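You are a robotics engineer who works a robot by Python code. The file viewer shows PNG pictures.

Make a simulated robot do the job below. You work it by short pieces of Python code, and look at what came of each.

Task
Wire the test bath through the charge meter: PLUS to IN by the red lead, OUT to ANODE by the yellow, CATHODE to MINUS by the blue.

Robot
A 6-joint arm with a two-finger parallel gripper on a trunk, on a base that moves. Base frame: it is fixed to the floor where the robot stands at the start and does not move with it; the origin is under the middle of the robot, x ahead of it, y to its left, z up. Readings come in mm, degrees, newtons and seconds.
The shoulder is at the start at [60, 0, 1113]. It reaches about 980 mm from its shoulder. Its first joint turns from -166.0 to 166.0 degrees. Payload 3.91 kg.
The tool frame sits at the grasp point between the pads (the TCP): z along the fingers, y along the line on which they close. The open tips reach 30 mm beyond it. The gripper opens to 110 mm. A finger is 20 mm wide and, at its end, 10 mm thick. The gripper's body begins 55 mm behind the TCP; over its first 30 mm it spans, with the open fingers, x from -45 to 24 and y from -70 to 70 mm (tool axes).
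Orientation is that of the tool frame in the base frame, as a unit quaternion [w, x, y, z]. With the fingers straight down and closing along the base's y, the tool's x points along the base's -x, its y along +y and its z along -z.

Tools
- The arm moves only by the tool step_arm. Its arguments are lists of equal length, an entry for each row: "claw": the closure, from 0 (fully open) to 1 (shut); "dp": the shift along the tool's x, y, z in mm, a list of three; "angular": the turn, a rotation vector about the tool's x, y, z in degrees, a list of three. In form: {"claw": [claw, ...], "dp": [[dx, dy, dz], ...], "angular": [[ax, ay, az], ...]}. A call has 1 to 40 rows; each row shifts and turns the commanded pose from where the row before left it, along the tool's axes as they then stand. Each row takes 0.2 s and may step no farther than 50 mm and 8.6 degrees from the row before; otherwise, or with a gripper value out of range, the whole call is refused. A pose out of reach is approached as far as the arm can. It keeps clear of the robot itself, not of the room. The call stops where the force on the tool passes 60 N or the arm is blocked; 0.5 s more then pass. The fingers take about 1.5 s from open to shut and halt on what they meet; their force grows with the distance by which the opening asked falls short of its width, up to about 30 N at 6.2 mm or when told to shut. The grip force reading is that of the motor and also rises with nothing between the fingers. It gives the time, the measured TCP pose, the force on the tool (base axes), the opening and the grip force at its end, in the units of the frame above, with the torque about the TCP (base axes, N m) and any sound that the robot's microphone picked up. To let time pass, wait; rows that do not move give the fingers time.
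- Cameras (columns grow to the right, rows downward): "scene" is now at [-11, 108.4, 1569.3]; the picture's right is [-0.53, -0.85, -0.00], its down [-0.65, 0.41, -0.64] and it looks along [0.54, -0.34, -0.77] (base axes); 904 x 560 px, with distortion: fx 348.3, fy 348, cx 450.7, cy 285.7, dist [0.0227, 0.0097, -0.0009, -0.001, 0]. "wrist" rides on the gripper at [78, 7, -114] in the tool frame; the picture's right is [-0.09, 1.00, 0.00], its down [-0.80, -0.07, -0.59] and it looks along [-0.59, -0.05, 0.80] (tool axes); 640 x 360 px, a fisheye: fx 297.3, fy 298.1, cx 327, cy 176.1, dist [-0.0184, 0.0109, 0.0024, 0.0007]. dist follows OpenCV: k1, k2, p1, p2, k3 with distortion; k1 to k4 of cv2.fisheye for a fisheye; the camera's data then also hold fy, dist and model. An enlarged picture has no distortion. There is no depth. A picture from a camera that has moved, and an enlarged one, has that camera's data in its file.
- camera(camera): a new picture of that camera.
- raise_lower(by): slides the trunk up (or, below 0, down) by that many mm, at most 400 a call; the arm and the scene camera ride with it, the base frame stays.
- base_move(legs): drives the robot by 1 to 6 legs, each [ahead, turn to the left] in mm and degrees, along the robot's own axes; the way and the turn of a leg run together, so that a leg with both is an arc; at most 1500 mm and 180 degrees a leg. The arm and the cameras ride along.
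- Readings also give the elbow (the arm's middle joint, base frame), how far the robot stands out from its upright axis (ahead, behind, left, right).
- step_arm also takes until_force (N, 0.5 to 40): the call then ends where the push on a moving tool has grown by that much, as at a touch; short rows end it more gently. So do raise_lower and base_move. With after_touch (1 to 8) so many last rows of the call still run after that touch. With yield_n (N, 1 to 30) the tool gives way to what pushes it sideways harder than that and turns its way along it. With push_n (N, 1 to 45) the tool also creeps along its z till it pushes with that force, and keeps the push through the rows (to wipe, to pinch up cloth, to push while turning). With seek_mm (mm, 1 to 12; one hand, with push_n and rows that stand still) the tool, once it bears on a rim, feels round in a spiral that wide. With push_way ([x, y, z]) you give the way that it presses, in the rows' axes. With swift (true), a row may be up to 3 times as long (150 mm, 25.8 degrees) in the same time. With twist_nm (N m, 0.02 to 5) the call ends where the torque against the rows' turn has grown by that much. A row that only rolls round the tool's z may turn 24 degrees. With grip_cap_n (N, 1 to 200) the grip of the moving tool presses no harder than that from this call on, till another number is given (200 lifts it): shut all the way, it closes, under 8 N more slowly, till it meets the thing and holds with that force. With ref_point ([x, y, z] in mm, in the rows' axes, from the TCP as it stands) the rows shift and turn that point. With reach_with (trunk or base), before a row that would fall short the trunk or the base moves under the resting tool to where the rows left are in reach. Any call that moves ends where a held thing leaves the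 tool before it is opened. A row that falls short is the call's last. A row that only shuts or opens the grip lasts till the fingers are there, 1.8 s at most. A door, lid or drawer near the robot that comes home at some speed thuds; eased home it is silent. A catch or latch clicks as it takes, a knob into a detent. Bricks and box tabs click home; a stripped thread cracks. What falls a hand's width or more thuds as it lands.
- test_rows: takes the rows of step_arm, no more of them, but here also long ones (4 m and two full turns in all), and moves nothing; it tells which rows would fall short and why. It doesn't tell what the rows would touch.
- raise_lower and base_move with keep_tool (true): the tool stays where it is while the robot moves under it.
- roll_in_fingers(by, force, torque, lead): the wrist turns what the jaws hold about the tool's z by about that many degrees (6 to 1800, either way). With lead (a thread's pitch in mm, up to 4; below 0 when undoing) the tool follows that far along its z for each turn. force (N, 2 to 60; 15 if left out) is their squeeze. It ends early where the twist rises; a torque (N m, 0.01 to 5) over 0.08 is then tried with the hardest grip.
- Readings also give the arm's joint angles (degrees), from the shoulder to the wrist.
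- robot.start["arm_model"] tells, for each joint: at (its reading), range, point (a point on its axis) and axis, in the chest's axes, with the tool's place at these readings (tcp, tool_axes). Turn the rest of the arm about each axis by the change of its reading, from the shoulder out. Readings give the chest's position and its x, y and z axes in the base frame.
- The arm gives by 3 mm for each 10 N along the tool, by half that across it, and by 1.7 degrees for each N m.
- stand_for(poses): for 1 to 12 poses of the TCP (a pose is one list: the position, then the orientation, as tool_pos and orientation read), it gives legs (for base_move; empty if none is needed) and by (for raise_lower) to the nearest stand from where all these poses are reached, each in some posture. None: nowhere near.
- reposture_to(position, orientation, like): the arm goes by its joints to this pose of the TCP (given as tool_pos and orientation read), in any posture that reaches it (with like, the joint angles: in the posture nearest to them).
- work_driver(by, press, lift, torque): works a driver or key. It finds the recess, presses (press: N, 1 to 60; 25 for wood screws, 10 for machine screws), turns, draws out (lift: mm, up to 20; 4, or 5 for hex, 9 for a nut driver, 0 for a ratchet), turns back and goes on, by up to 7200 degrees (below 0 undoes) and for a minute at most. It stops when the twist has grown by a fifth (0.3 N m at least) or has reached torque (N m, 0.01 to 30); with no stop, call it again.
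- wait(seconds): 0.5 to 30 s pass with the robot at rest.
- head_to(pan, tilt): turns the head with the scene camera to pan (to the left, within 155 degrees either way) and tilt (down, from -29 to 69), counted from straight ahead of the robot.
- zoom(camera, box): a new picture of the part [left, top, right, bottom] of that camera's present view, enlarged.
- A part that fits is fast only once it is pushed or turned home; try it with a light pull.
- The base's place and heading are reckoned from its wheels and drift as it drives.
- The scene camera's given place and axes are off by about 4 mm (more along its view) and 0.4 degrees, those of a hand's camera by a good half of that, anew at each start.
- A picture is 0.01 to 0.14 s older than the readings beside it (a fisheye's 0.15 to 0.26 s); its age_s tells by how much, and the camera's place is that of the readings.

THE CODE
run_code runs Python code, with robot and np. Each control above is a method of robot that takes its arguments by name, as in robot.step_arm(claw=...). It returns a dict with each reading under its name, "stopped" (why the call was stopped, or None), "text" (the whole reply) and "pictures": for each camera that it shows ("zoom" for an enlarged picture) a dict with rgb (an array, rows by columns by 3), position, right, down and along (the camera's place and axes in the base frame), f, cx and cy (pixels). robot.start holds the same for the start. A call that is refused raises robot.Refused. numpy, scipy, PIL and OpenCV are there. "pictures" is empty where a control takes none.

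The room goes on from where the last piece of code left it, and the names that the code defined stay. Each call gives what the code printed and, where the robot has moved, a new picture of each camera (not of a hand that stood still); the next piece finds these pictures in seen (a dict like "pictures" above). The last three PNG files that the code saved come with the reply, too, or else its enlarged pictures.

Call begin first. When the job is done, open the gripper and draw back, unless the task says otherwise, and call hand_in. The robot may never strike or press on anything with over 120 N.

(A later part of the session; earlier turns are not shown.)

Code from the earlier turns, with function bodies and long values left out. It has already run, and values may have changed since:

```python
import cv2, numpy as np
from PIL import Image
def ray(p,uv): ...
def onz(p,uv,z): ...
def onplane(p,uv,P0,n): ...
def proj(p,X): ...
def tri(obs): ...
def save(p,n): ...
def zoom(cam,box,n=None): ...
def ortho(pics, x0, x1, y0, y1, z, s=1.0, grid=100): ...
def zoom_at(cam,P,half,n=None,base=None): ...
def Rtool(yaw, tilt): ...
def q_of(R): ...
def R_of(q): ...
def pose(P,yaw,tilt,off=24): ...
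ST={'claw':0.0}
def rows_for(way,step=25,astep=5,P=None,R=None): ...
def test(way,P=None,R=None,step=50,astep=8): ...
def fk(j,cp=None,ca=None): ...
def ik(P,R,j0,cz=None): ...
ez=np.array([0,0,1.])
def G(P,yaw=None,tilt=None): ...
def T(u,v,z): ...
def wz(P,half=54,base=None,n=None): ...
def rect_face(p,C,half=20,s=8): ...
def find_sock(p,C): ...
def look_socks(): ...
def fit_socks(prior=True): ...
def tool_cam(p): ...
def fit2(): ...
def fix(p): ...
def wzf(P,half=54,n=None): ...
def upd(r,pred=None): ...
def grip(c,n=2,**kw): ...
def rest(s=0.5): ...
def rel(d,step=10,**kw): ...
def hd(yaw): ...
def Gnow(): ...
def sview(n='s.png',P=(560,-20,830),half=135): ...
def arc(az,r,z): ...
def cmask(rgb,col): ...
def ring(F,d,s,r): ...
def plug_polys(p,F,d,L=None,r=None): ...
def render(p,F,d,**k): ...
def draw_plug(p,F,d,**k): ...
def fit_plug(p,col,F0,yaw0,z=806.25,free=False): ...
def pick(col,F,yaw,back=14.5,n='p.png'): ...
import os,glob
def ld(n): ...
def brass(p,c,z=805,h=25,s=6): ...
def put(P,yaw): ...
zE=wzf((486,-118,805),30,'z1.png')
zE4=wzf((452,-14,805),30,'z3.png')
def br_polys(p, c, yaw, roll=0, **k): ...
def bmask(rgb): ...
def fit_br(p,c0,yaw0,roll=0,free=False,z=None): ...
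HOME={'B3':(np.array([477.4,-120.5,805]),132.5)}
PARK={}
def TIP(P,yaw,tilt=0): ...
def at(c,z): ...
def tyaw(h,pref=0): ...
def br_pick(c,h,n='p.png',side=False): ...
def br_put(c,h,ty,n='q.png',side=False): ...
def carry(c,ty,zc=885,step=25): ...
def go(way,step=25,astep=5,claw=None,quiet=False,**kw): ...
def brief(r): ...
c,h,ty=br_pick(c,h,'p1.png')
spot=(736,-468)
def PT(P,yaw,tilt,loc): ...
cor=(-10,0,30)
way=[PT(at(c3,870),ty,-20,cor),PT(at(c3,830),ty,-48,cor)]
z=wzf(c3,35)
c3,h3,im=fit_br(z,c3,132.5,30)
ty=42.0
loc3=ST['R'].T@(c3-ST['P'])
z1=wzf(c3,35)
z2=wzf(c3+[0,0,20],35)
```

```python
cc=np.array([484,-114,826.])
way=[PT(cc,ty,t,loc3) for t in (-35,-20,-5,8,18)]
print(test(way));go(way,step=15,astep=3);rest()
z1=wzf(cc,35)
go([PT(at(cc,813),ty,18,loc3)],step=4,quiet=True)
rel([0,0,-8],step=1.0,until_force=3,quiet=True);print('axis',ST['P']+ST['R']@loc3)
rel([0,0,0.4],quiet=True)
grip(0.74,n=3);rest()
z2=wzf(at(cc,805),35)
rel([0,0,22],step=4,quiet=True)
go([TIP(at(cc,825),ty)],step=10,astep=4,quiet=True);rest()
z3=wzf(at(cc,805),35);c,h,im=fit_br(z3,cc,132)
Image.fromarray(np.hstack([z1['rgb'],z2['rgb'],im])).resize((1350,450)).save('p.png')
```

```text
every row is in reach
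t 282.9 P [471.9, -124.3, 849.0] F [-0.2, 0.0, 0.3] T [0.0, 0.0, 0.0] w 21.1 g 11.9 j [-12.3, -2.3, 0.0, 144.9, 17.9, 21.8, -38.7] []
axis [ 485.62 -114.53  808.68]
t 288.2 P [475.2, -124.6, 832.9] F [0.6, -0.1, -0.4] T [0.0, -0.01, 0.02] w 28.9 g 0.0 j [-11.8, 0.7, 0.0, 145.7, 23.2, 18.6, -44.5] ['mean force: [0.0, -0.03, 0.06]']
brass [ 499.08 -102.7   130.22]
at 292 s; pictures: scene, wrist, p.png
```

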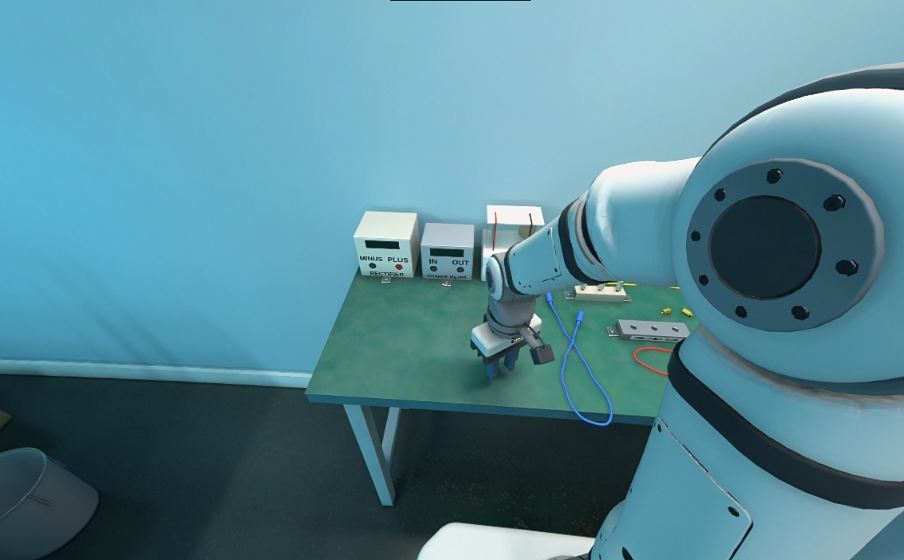

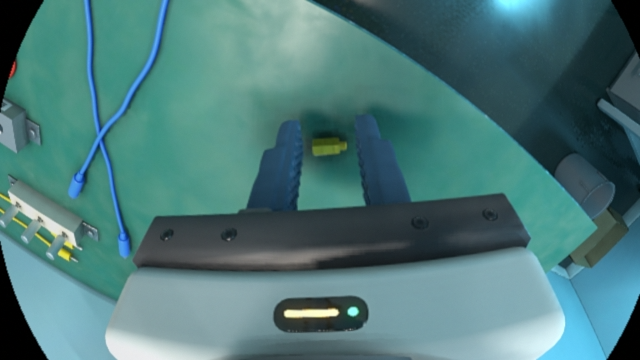

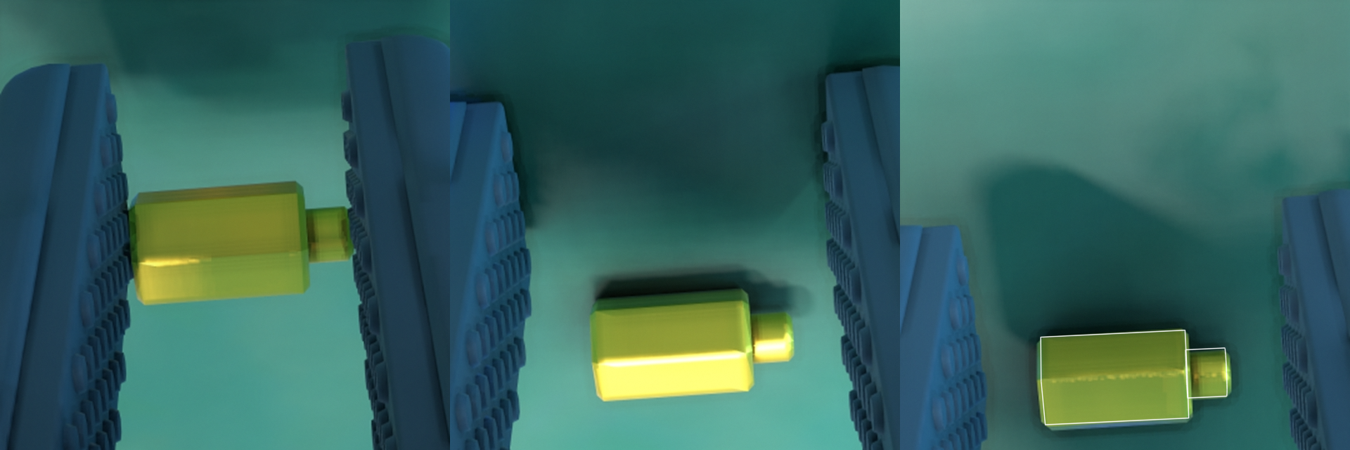

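```python
import json
rest(1.0)
z4=wzf((499,-103,805),30,'z1.png')
fs=sorted([f for f in os.listdir('pics') if f.endswith('zoom.png')],key=lambda f:int(f.split('_')[0]))[-9:]
print(fs);print(open('pics/'+fs[-1].replace('png','json')).read()[:600])
for z in (z2,z3,z4): fit_br(z,(496,-105),131)
```

```text
['365_zoom.png', '373_zoom.png', '375_zoom.png', '383_zoom.png', '387_zoom.png', '393_zoom.png', '400_zoom.png', '405_zoom.png', '409_zoom.png']
{"position": [421.0, -161.5, 968.1], "right": [-0.6039, 0.797, -0.0049], "down": [0.6402, 0.4888, 0.5926], "along": [0.4748, 0.3547, -0.8055], "f": 2387.5, "cx": 319.8, "cy": 557.2, "age_s": 0.185}
brass [ 499.35 -101.72  131.43]
brass [ 499.05 -102.68  130.28]
brass [ 499.09 -102.63  130.12]
at 293 s; pictures: scene, wrist, z1.png
```

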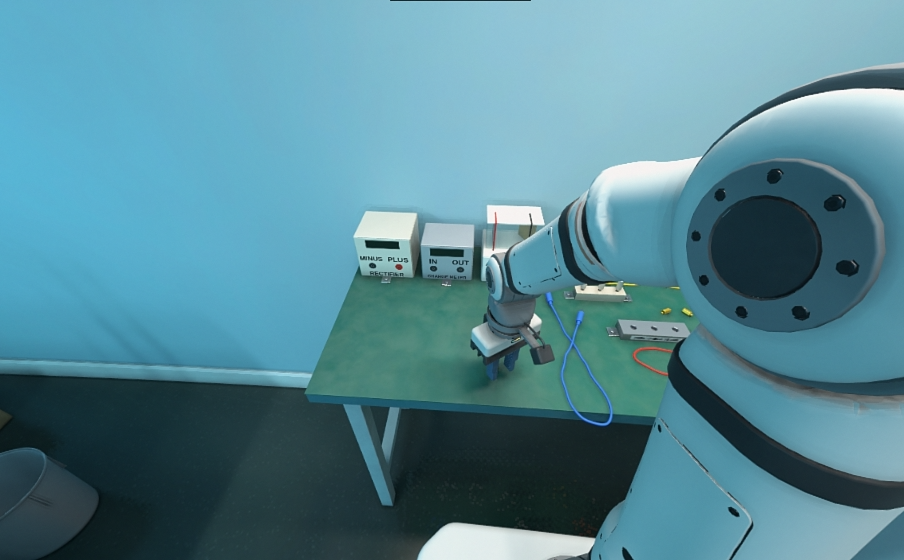

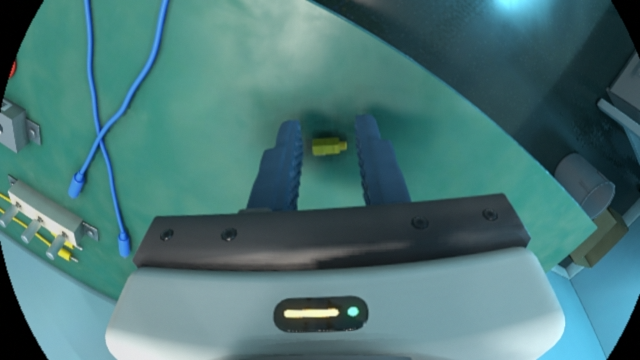

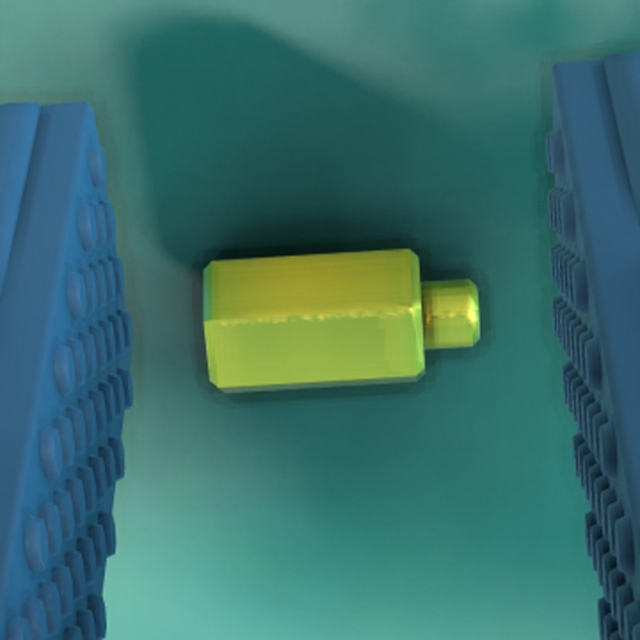

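```python
def ldz(n):
    d=json.load(open(f'pics/{n}_zoom.json'));d={k:(np.array(v,float) if isinstance(v,list) else v) for k,v in d.items()}
    d['rgb']=np.array(Image.open(f'pics/{n}_zoom.png').convert('RGB'));return fix(d)
def side_strip(p,c,h,s=20):
    d=hd(h);pp=hd(h-90);v=p['position']-c;v=v-d*(v@d);view=np.degrees(np.arctan2(v@pp,v[2]));v/=np.linalg.norm(v)
    e=np.cos(np.radians(view))*pp-np.sin(np.radians(view))*ez
    a=(np.arange(14*s)+.5)/s-9;b=(np.arange(24*s)+.5)/s-12
    Aa,Bb=np.meshgrid(a,b);P=c+Aa[...,None]*d+Bb[...,None]*e
    uv=proj(p,P.reshape(-1,3)).reshape(len(b),len(a),2).astype(np.float32)
    im=cv2.remap(p['rgb'],uv[...,0],uv[...,1],cv2.INTER_CUBIC)
    prof=im[:,40:220].astype(float).mean(1);g=np.linalg.norm(np.gradient(cv2.GaussianBlur(prof,(1,0),0,sigmaY=2),axis=0),axis=1)
    from scipy.signal import find_peaks
    pk,_=find_peaks(g,height=0.8,distance=6)
    print('view %.1f'%view,'edges',[(round(b[i],2),round(g[i],1)) for i in pk])
    cv2.putText(im,'%.0f'%view,(5,20),0,.7,(255,255,255),2)
    return im
cp=np.array([484.5,-112.3,805.7])
ims=[side_strip(ldz(373),cp,132),side_strip(ldz(383),cp,132),side_strip(ldz(393),np.array([484,-114,826.]),132),side_strip(ldz(400),np.array([499.3,-101.7,805]),131),side_strip(ldz(409),np.array([499.1,-102.6,805]),130.2),side_strip(ldz(365),PARK['B1'][0],122.2)]
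Image.fromarray(np.hstack(ims)).save('o.png')
```

```text
view 14.7 edges [(np.float64(-6.32), np.float64(1.0)), (np.float64(-5.42), np.float64(10.4)), (np.float64(-4.92), np.float64(4.5)), (np.float64(-1.57), np.float64(18.4)), (np.float64(-0.53), np.float64(16.2)), (np.float64(3.72), np.float64(8.5)), (np.float64(4.43), np.float64(13.8)), (np.float64(5.43), np.float64(13.7)), (np.float64(6.38), np.float64(8.2)), (np.float64(7.88), np.float64(1.3))]
view 17.1 edges [(np.float64(-3.72), np.float64(1.1)), (np.float64(-2.82), np.float64(9.4)), (np.float64(-1.72), np.float64(12.9)), (np.float64(-1.18), np.float64(18.5)), (np.float64(3.03), np.float64(1.8)), (np.float64(3.43), np.float64(13.2)), (np.float64(3.97), np.float64(13.6)), (np.float64(8.02), np.float64(20.8)), (np.float64(8.77), np.float64(2.5)), (np.float64(9.43), np.float64(8.4)), (np.float64(10.27), np.float64(2.0))]
view -48.7 edges [(np.float64(-11.78), np.float64(0.8)), (np.float64(-10.32), np.float64(0.9)), (np.float64(-3.47), np.float64(15.0)), (np.float64(-2.88), np.float64(0.8)), (np.float64(-2.28), np.float64(5.6)), (np.float64(3.43), np.float64(5.7)), (np.float64(3.78), np.float64(4.2)), (np.float64(4.93), np.float64(0.9)), (np.float64(7.57), np.float64(11.3))]
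view -51.9 edges [(np.float64(-8.07), np.float64(3.2)), (np.float64(-7.42), np.float64(5.8)), (np.float64(-6.32), np.float64(1.6)), (np.float64(-5.88), np.float64(1.7)), (np.float64(-5.48), np.float64(8.3)), (np.float64(-4.92), np.float64(1.5)), (np.float64(-4.22), np.float64(13.4)), (np.float64(-3.53), np.float64(3.0)), (np.float64(-3.07), np.float64(0.8)), (np.float64(-2.53), np.float64(0.9)), (np.float64(1.12), np.float64(20.1)), (np.float64(1.93), np.float64(15.8)), (np.float64(5.57), np.float64(22.2)), (np.float64(6.43), np.float64(0.8)), (np.float64(11.42), np.float64(19.8))]
view -30.8 edges [(np.float64(-8.07), np.float64(0.9)), (np.float64(-7.72), np.float64(0.9)), (np.float64(-6.22), np.float64(1.4)), (np.float64(-5.88), np.float64(2.1)), (np.float64(-5.03), np.float64(23.9)), (np.float64(-4.38), np.float64(1.7)), (np.float64(-3.07), np.float64(0.8)), (np.float64(-0.57), np.float64(2.9)), (np.float64(0.12), np.float64(4.9)), (np.float64(5.02), np.float64(15.7)), (np.float64(5.48), np.float64(10.3)), (np.float64(6.38), np.float64(3.3)), (np.float64(6.73), np.float64(1.6))]
view -25.6 edges [(np.float64(-8.07), np.float64(0.8)), (np.float64(-6.12), np.float64(5.3)), (np.float64(-5.03), np.float64(19.8)), (np.float64(-4.42), np.float64(1.4)), (np.float64(-2.53), np.float64(1.2)), (np.float64(-0.68), np.float64(3.6)), (np.float64(-0.07), np.float64(2.6)), (np.float64(0.32), np.float64(6.8)), (np.float64(0.82), np.float64(0.8)), (np.float64(2.78), np.float64(1.2)), (np.float64(4.93), np.float64(16.2)), (np.float64(5.98), np.float64(2.7))]
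at 293 s; pictures: o.png
```

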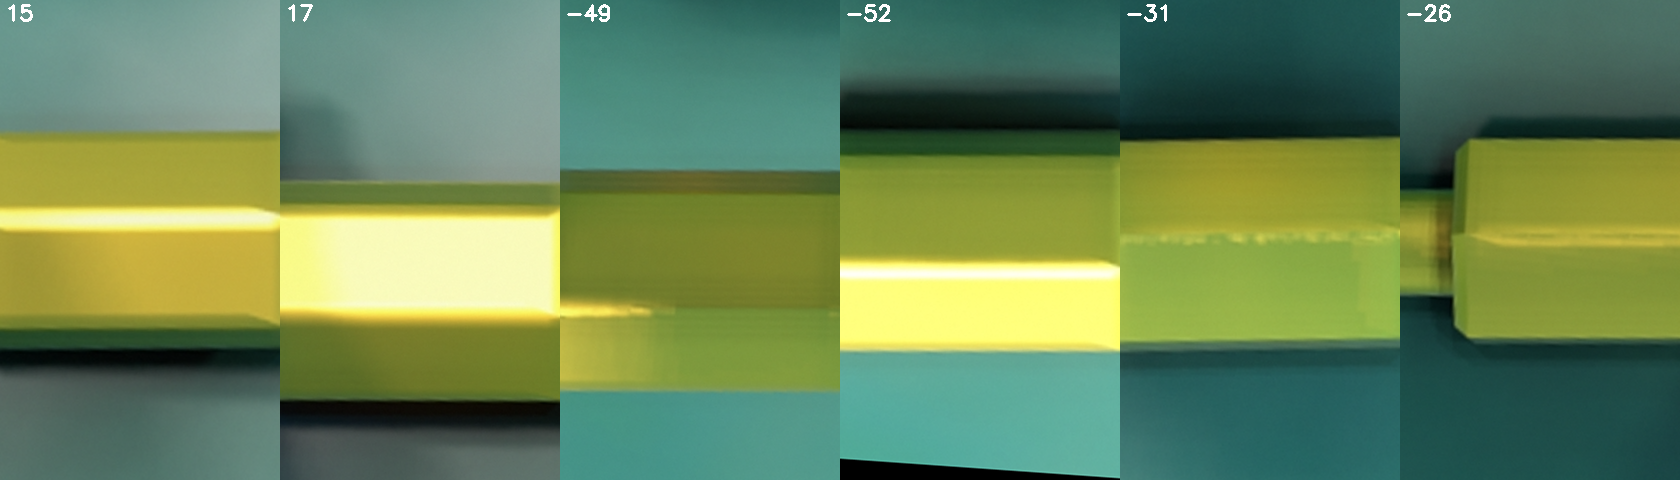

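```python
c3=np.array([499.1,-102.5,805.6]);h3=130.2
def end_pose(c,yaw,tilt=40,loc=(50,5,-17)):
    return PT(c,yaw,tilt,loc)
P,R=end_pose(c3,h3);print('corner z',(P+R@[10,0,30])[2],'cam',P+R@[78,7,-114],'body',(P+R@[24,0,-55])[2])
way=[TIP(at(c3,880),60),TIP(at(c3,880),110,10),(P+[0,0,50],R),(P,R)]
print(test(way));print(ik(P,R,[0,20,0,100,40,80,-140]))
```

```text
corner z 795.3074155608696 cam [ 551.66 -167.8   861.91] body 851.4221666903711
every row is in reach
(array([  -6.67,   20.59,    0.  ,  127.69,   41.4 ,   60.08, -147.26]), 1.0257902168395233e-13)
at 293 s; pictures: scene, wrist
```

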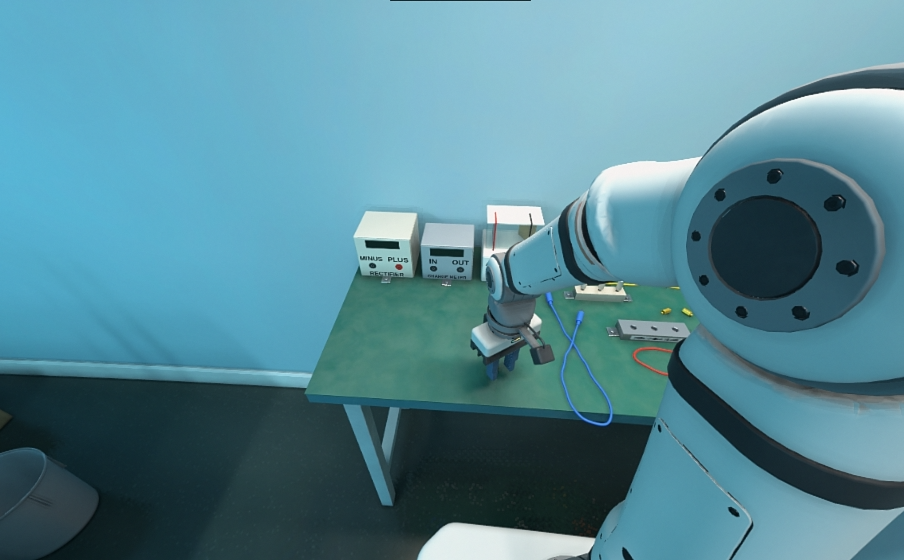

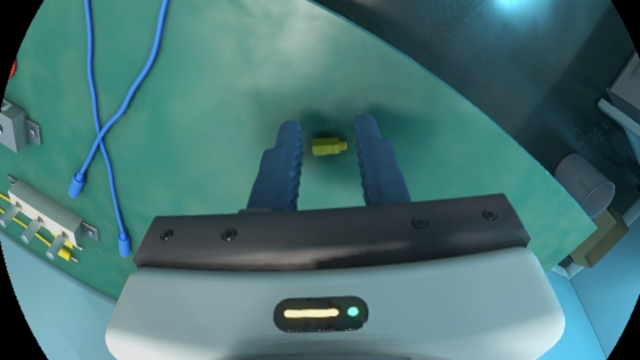

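```python
P,R=end_pose(c3,h3,42,(52,5,-3));print('corner z',(P+R@[10,0,30])[2],'cam',P+R@[78,7,-114])
way=[TIP(at(c3,880),60),TIP(at(c3,880),110,10),(P+[0,0,50],R),(P+[0,0,15],R)]
go(way,step=20,astep=5,quiet=True);go([(P,R)],step=5);rest()
zB=wzf(c3-hd(h3)*10,22,'z1.png')
```

```text
corner z 809.1797062263181 cam [ 557.98 -175.28  870.69]
t 299.9 P [478.7, -68.4, 839.4] F [0.4, 0.6, -0.2] T [0.0, 0.02, 0.01] w 28.9 g 0.0 j [-4.8, 20.4, 0.0, 125.8, 40.5, 64.2, -146.9] []
at 300 s; pictures: scene, wrist, z1.png
```

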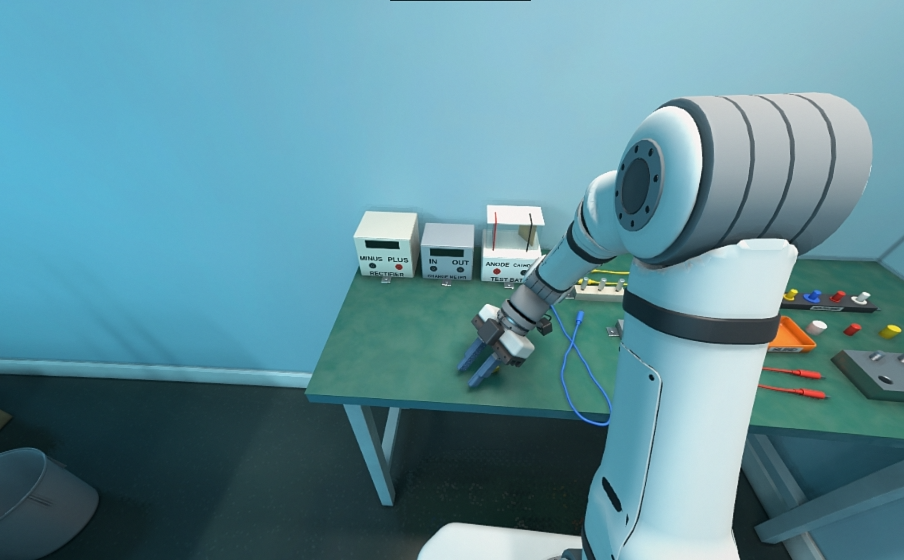

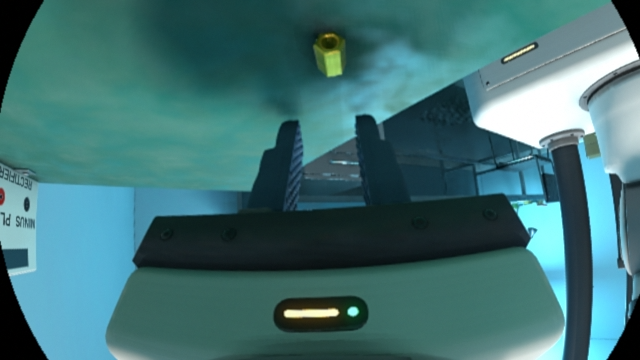

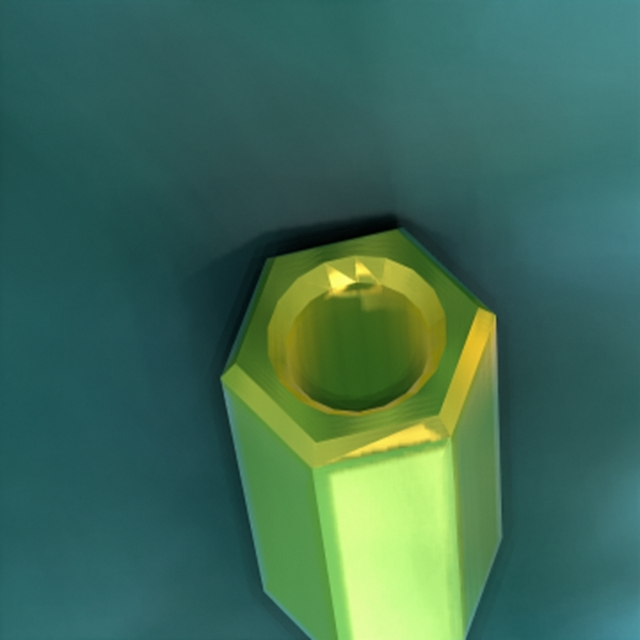

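```python
def end_rect(p,C,h,half=7.5,s=50):
    # looking along heading h at the end face; picture right = hd(h-90), up = z
    g=(np.arange(int(2*half*s))+.5)/s-half;U,V=np.meshgrid(g,-g);P=C+U[...,None]*hd(h-90)+V[...,None]*ez
    uv=proj(p,P.reshape(-1,3)).reshape(len(g),len(g),2).astype(np.float32)
    return cv2.remap(p['rgb'],uv[...,0],uv[...,1],cv2.INTER_CUBIC)
Cb=onz(zB,(357,336),805.3);print(Cb)
ims=[end_rect(wzf(c3-hd(h3)*10,22),Cb,h3).astype(np.float32) for i in range(4)]
E3=np.mean(ims,0)
Image.fromarray(np.clip(E3*1.2,0,255).astype(np.uint8)).save('e.png')
pol=cv2.warpPolar(E3,(375,1440),(374.5,374.5),375,cv2.WARP_POLAR_LINEAR+cv2.INTER_CUBIC)
pp=np.clip(np.transpose(pol[:,110:320],(1,0,2))*1.2,0,255).astype(np.uint8);pp=cv2.resize(pp,(1440,630))
for a in range(0,360,30): cv2.putText(pp,str(a),(a*4,620),0,.5,(255,255,255),1);cv2.line(pp,(a*4,595),(a*4,605),(255,255,255),1)
Image.fromarray(pp).save('pol.png')
```

```text
[ 504.65 -108.44  805.3 ]
at 300 s; pictures: e.png, pol.png
```

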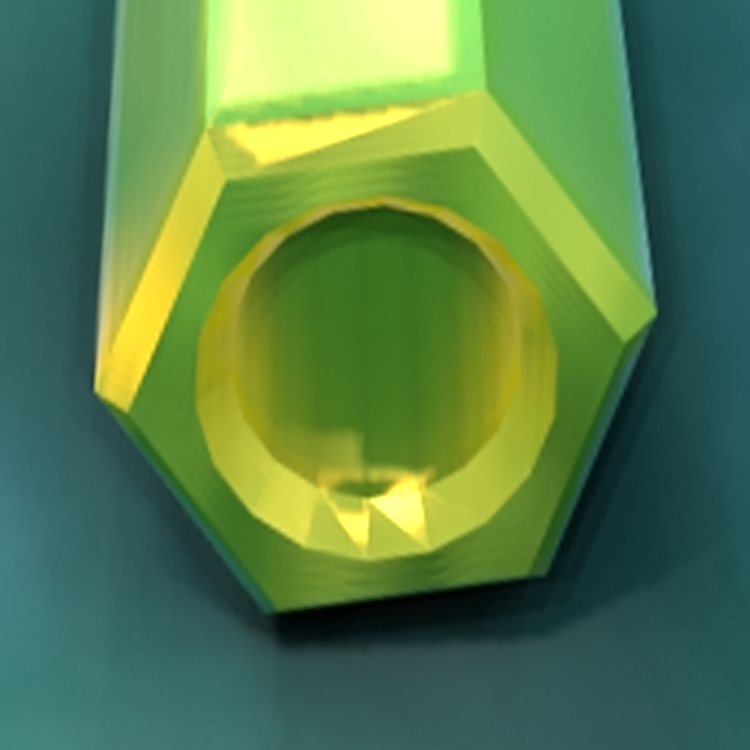

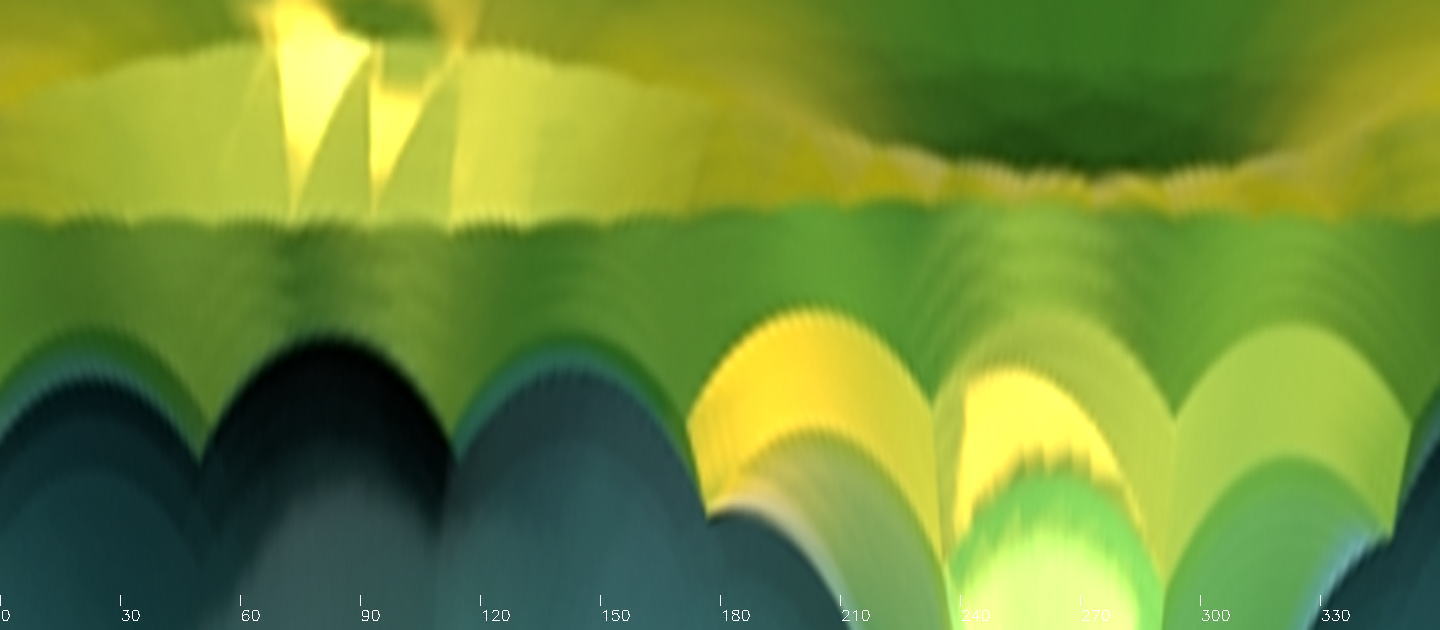

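```python
P0,R0=ST['P'].copy(),ST['R'].copy()
P,R=end_pose(c3,h3-180,42,(52,5,-3));print('corner',(P+R@[10,0,30]),'cam',P+R@[78,7,-114])
way=[(P0+[0,0,55],R0),TIP(at(c3,880),110,10),TIP(at(c3,880),40,0),TIP(at(c3,880),-40,10),(P+[0,0,50],R),(P+[0,0,15],R)]
t=test(way+[(P,R)]);print(t)
if 'every row' in t:
    go(way,step=20,astep=6,quiet=True);go([(P,R)],step=5);rest()
    zS=wzf(c3+hd(h3)*10,18,'z1.png')
```

```text
corner [ 529.68 -146.43  809.18] cam [440.22 -29.72 870.69]
every row is in reach
t 311.5 P [521.7, -136.7, 835.9] F [-0.1, -0.9, -0.4] T [0.03, 0.0, -0.01] w 28.9 g 0.0 j [-33.1, 14.4, 0.0, 136.1, -61.6, 49.8, 139.5] []
at 312 s; pictures: scene, wrist, z1.png
```

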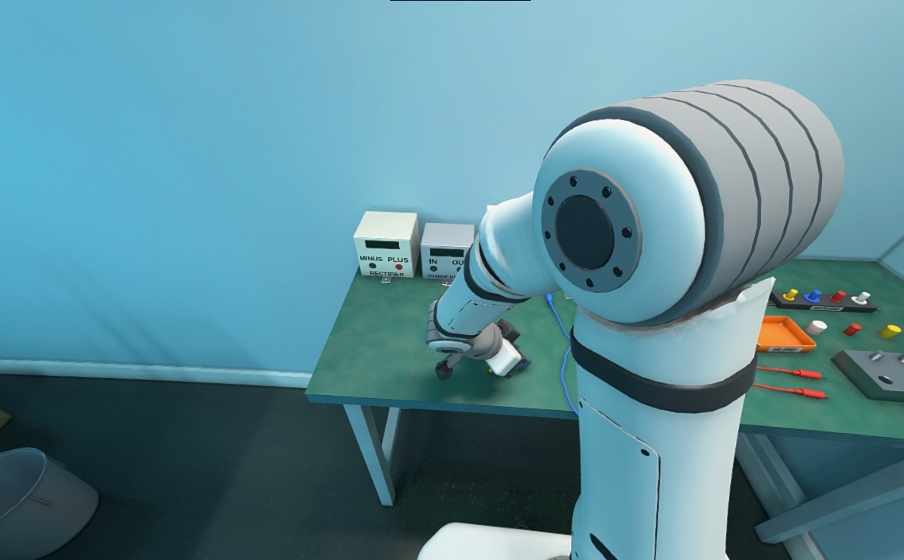

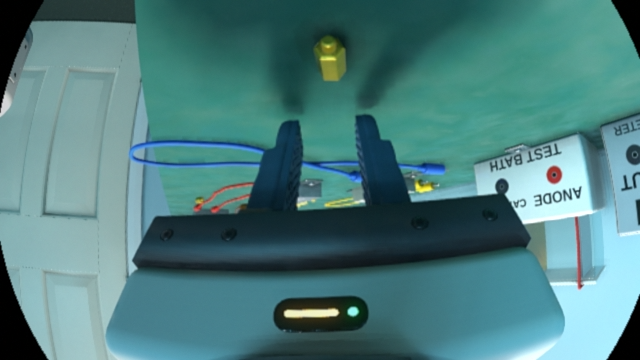

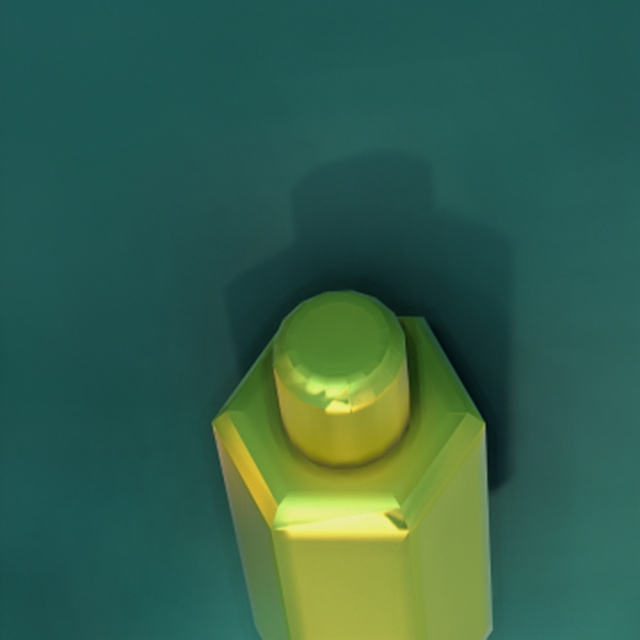

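```python
Cs=onz(zS,(339,334),805.3);print(Cs)
ims=[end_rect(wzf(c3+hd(h3)*10,18),Cs,h3-180,4,94).astype(np.float32) for i in range(4)]
E3=np.mean(ims,0)
def enh(E):
    b=cv2.GaussianBlur(E,(0,0),14);return np.clip(E+2.5*(cv2.GaussianBlur(E,(0,0),1.5)-b),0,255)
Image.fromarray(enh(E3).astype(np.uint8)).save('e.png')
pol=cv2.warpPolar(enh(E3),(375,1440),(375.5,375.5),375,cv2.WARP_POLAR_LINEAR+cv2.INTER_CUBIC)
pp=np.clip(np.transpose(pol[:,120:370],(1,0,2)),0,255).astype(np.uint8);pp=cv2.resize(pp,(1440,630))
for a in range(0,360,30): cv2.putText(pp,str(a),(a*4,620),0,.5,(255,255,255),1);cv2.line(pp,(a*4,595),(a*4,605),(255,255,255),1)
Image.fromarray(pp).save('pol.png')
```

```text
[493.02 -97.3  805.3 ]
at 312 s; pictures: e.png, pol.png
```

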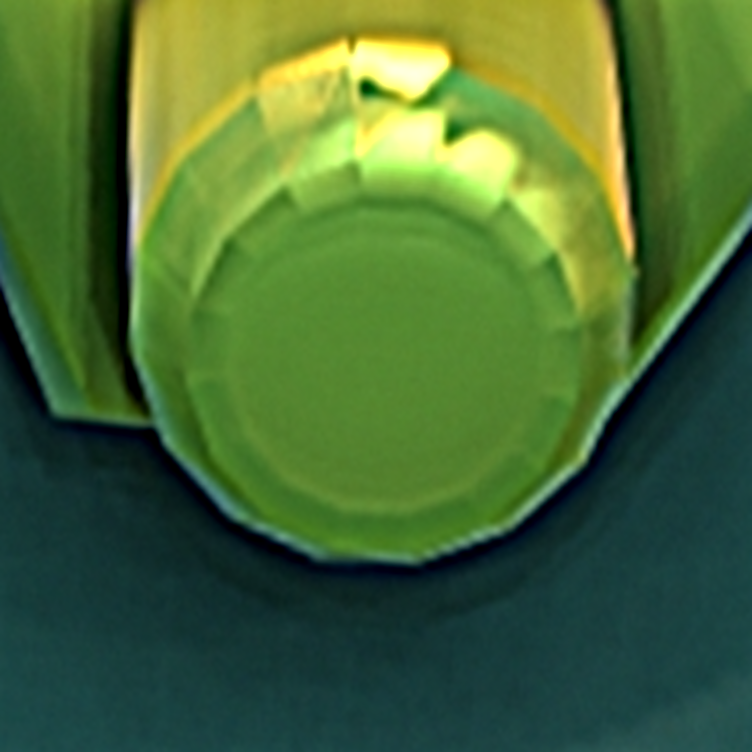

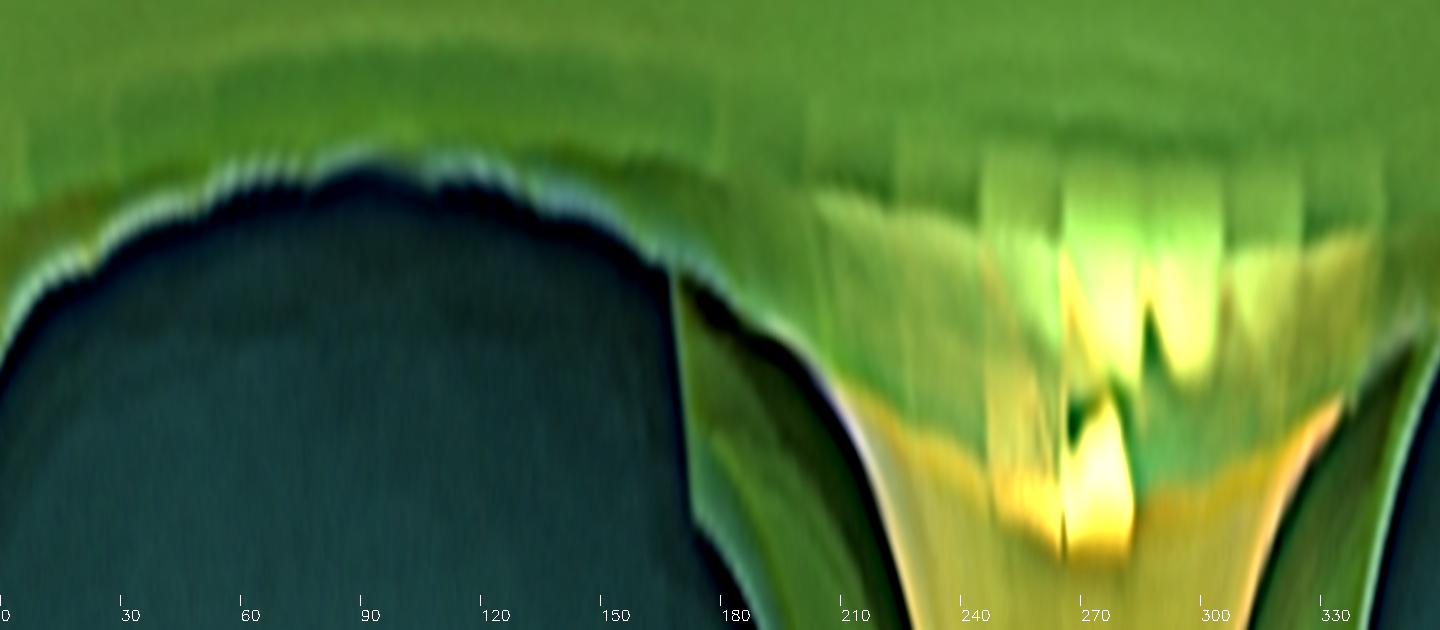

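```python
outs=[]
for z,uv,h,zz in ((zE4,(353,206),223.3-180,805.3),(zE,(383,140),132.5-180,805.3)):
    C=onz(z,uv,zz);E=end_rect(z,C,h,4,80).astype(np.float32);e=enh(E).astype(np.uint8)
    for a in np.arange(0,360,22.5):
        d=np.array([np.cos(np.radians(a)),np.sin(np.radians(a))]);cv2.line(e,tuple((319.5+d*95).astype(int)),tuple((319.5+d*120).astype(int)),(255,0,0),1)
    outs.append(e)
Image.fromarray(np.hstack(outs)).save('e.png')
```

```text
at 312 s; pictures: e.png
```

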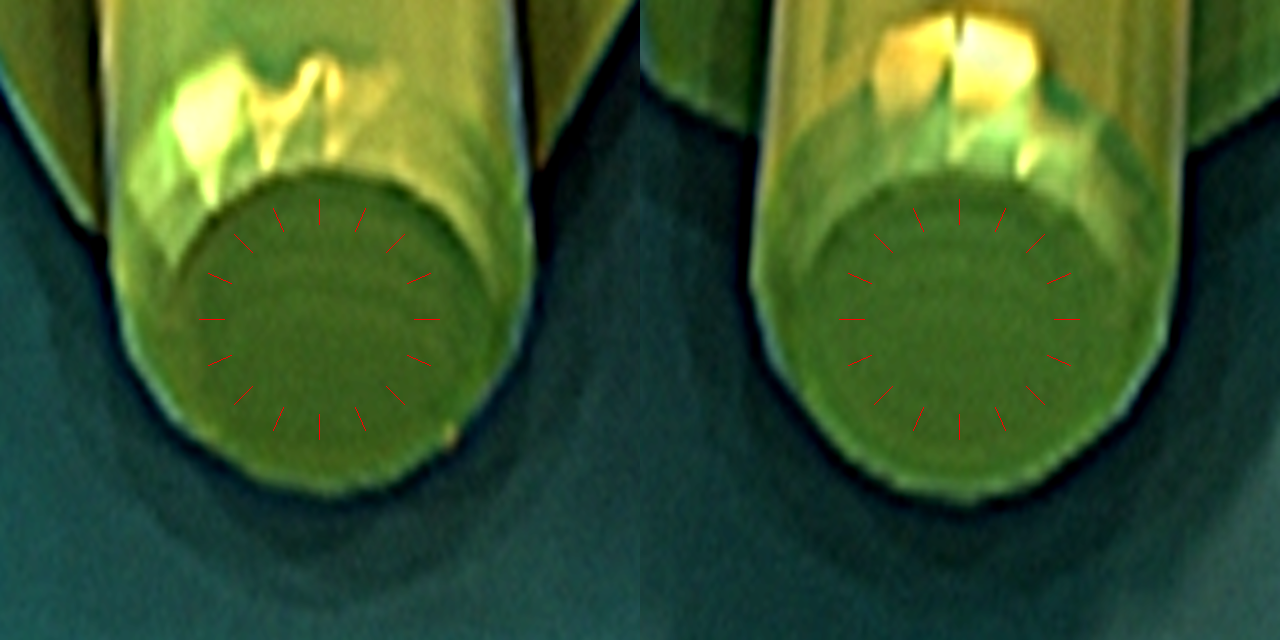

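```python
P0,R0=ST['P'].copy(),ST['R'].copy()
ty=h3-90
way=[(P0+[0,0,55],R0),TIP(at(c3,880),-20,5),TIP(at(c3,860),ty),TIP(at(c3,830),ty)]
go(way,step=20,astep=6,claw=0.69,quiet=True);rest()
def look_br(c,h):
    z=wzf(at(c,805.6),30);c,h,im=fit_br(z,c,h,z=805.6);s=side_strip(z,c,h);return c,h,np.hstack([cv2.resize(im,(480,480)),s])
c3,h3,im0=look_br(c3,h3)
def stroke(c,h,deg):
    ty=h-90;pp=hd(ty);dist=np.radians(deg)*5.75
    b=c-hd(h)*2.4-pp*dist/2
    go([TIP(at(b,825),ty)],claw=0.98,step=10,quiet=True);grip(0.98,n=1)
    go([TIP(at(b,815),ty)],step=3,quiet=True)
    r=rel([0,0,-7],step=0.6,until_force=2.5,quiet=True);print('tip z',ST['P'][2]-30,r['wrist_force'])
    rel([0,0,-0.6],quiet=True);r=rest();brief(r)
    r=rel(pp*2*dist,step=1.0)
    rel([0,0,3],step=0.5,quiet=True);rel([0,0,15],step=5,quiet=True)
    c=c+pp*dist
    go([TIP(at(c,830),ty)],claw=0.69,quiet=True);grip(0.69,n=1);rest()
    return look_br(c,h)
c4,h4,im1=stroke(c3,h3,62)
print('moved',(c4-c3)@hd(h3-90))
Image.fromarray(np.hstack([im0,im1])).save('o.png')
```

```text
brass [ 500.09 -102.1   131.21]
view -24.7 edges [(np.float64(-6.02), np.float64(8.9)), (np.float64(-5.22), np.float64(21.5)), (np.float64(-4.62), np.float64(1.2)), (np.float64(-4.08), np.float64(0.8)), (np.float64(-3.53), np.float64(1.0)), (np.float64(-1.18), np.float64(4.5)), (np.float64(-0.68), np.float64(18.3)), (np.float64(-0.12), np.float64(5.6)), (np.float64(0.82), np.float64(3.5)), (np.float64(1.32), np.float64(3.7)), (np.float64(1.82), np.float64(3.7)), (np.float64(2.28), np.float64(3.0)), (np.float64(3.22), np.float64(2.1)), (np.float64(3.82), np.float64(1.2)), (np.float64(4.12), np.float64(1.7)), (np.float64(4.62), np.float64(12.0)), (np.float64(5.73), np.float64(11.7)), (np.float64(6.57), np.float64(2.8))]
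t 319.7 P [500.7, -106.3, 855.7] F [0.6, 0.7, 0.4] T [-0.01, 0.02, 0.01] w 4.6 g 0.0 j [-17.1, 7.3, 0.0, 130.0, 0.2, 42.7, -17.8] ['mean force: [-0.29, 0.1, -0.35]']
tip z 811.5 [-0.2, -0.6, 0.1]
t 324.1 P [496.8, -106.6, 841.5] F [-0.3, -0.4, 1.1] T [-0.03, -0.04, 0.01] w 2.2 g 0.0 j [-17.3, 8.9, 0.0, 131.0, 0.2, 40.0, -17.6] ['mean force: [0.06, -0.05, 0.57]']
t 327.1 P [507.5, -97.4, 839.6] F [0.5, -0.6, -0.1] T [0.06, 0.01, 0.03] w 2.2 g 0.1 j [-17.8, 10.4, 0.0, 129.0, 0.2, 40.6, -17.0] []
t 330.6 P [505.6, -98.1, 861.3] F [-0.1, 0.6, -0.4] T [-0.03, 0.03, 0.02] w 34.1 g 0.0 j [-17.9, 7.9, 0.0, 128.1, 0.2, 43.9, -16.5] ['mean force: [0.2, -0.58, 0.3]']
brass [ 500.34 -101.49  131.08]
view -22.6 edges [(np.float64(-5.82), np.float64(8.8)), (np.float64(-5.18), np.float64(30.2)), (np.float64(-4.53), np.float64(1.2)), (np.float64(-0.47), np.float64(14.2)), (np.float64(0.12), np.float64(9.1)), (np.float64(4.18), np.float64(15.1)), (np.float64(4.77), np.float64(13.4)), (np.float64(5.38), np.float64(9.4)), (np.float64(6.18), np.float64(1.6))]
moved 0.5923421446964849
at 331 s; pictures: scene, wrist, o.png
```

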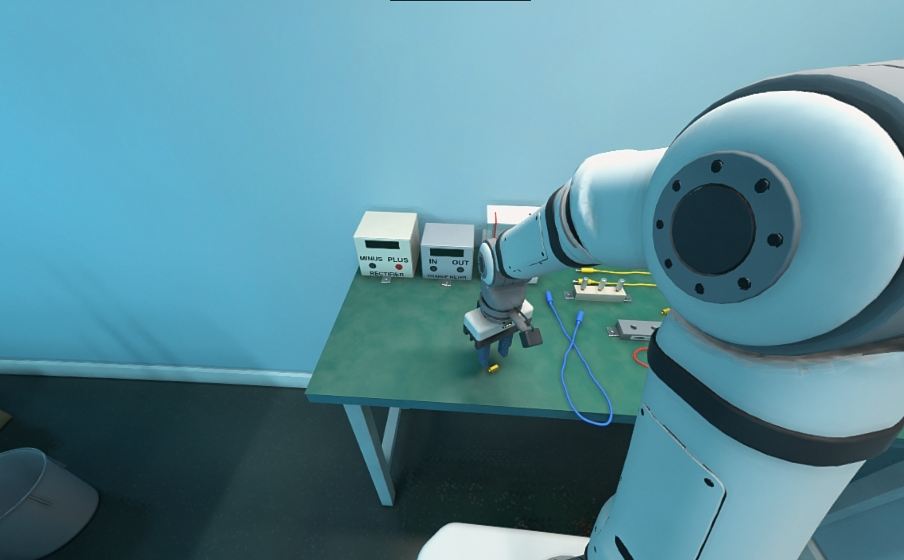

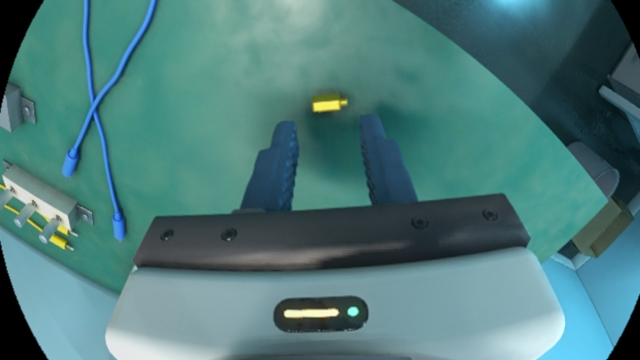

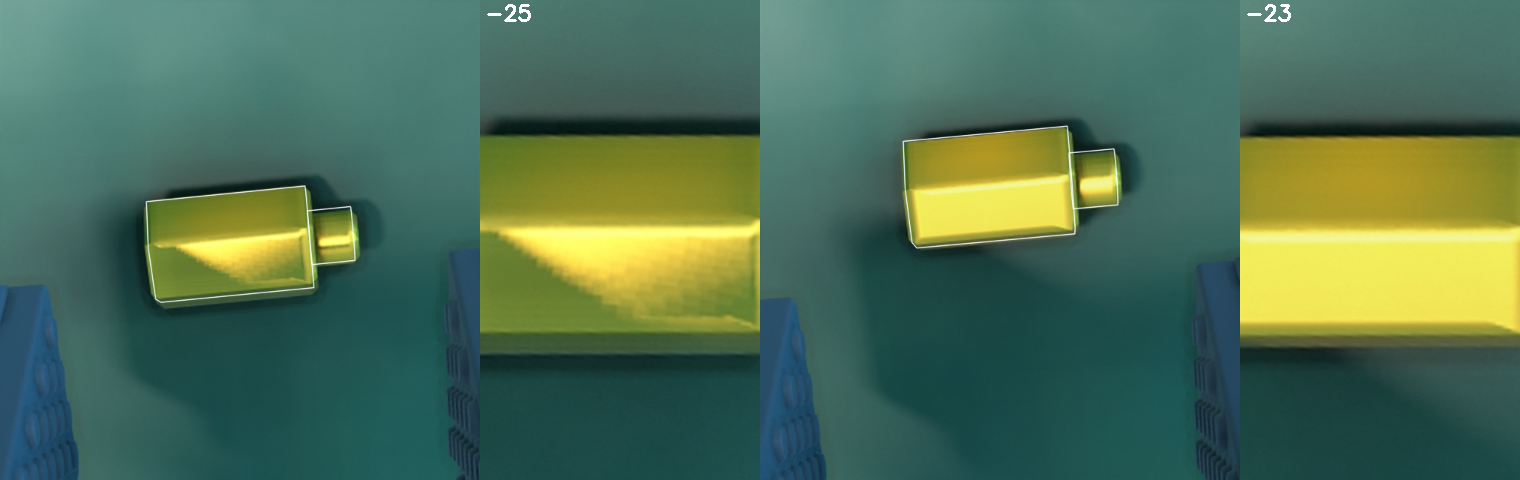

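```python
def raw(d,n=1,**kw):
    # purely relative shift in base axes
    v=ST['R'].T@np.array(d,float)/n
    r=robot.step_arm(claw=[ST['claw']]*n,dp=[[float(a) for a in v]]*n,angular=[[0,0,0]]*n,**kw)
    upd(r,None if r['stopped'] else (ST['P']+np.array(d,float),ST['R']));return r
def mforce(s=0.5):
    r=rest(s);return np.array(r.get('mean force',r['wrist_force']),float)
def stroke(c,h,deg):
    ty=h-90;pp=hd(ty);dist=np.radians(deg)*5.75
    b=c-hd(h)*2.4-pp*dist/2
    go([TIP(at(b,825),ty)],claw=0.98,step=10,quiet=True);grip(0.98,n=1)
    go([TIP(at(b,815),ty)],step=3,quiet=True)
    r=rel([0,0,-7],step=0.6,until_force=3,quiet=True)
    for i in range(8):
        f=mforce();print(f,end=' ')
        if f[2]>3.5: break
        raw([0,0,-0.5])
    r=raw(pp*2*dist,12);print('after',mforce())
    raw([0,0,3.5],7);rel([0,0,15],step=5,quiet=True)
    c=c+pp*dist
    go([TIP(at(c,830),ty)],claw=0.69,quiet=True);grip(0.69,n=1);rest()
    return look_br(c,h)
c5,h5,im2=stroke(c4,h4,62)
print('moved',(c5-c4)@hd(h3-90))
Image.fromarray(np.hstack([im1,im2])).save('o.png')
```

```text
t 333.1 P [500.0, -105.6, 853.6] F [0.0, 0.2, -0.7] T [0.02, 0.04, 0.0] w 3.8 g 0.0 j [-17.5, 7.7, 0.0, 129.9, -0.5, 42.5, -16.3] ['mean force: [-0.11, 0.02, 0.14]']
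[-0.01  0.1   1.16] [-0.44 -0.13  0.63] [-2.45 -0.42  6.34] after [-2.56 -0.73  6.48]
t 347.7 P [504.7, -98.1, 859.8] F [0.5, -0.6, 0.9] T [0.0, 0.03, -0.03] w 34.1 g 0.1 j [-18.4, 8.0, 0.0, 128.3, -0.5, 43.7, -16.0] ['mean force: [-0.03, -0.47, -0.24]']
brass [503.27 -98.4  131.24]
view -24.4 edges [(np.float64(-5.88), np.float64(8.9)), (np.float64(-5.08), np.float64(26.6)), (np.float64(-4.47), np.float64(1.5)), (np.float64(-0.38), np.float64(15.0)), (np.float64(0.28), np.float64(11.3)), (np.float64(1.93), np.float64(1.9)), (np.float64(2.88), np.float64(1.9)), (np.float64(3.28), np.float64(1.8)), (np.float64(3.72), np.float64(1.5)), (np.float64(4.23), np.float64(5.9)), (np.float64(4.88), np.float64(16.5)), (np.float64(5.27), np.float64(9.0)), (np.float64(6.12), np.float64(2.8))]
moved 4.239301567813573
at 348 s; pictures: scene, wrist, o.png
```

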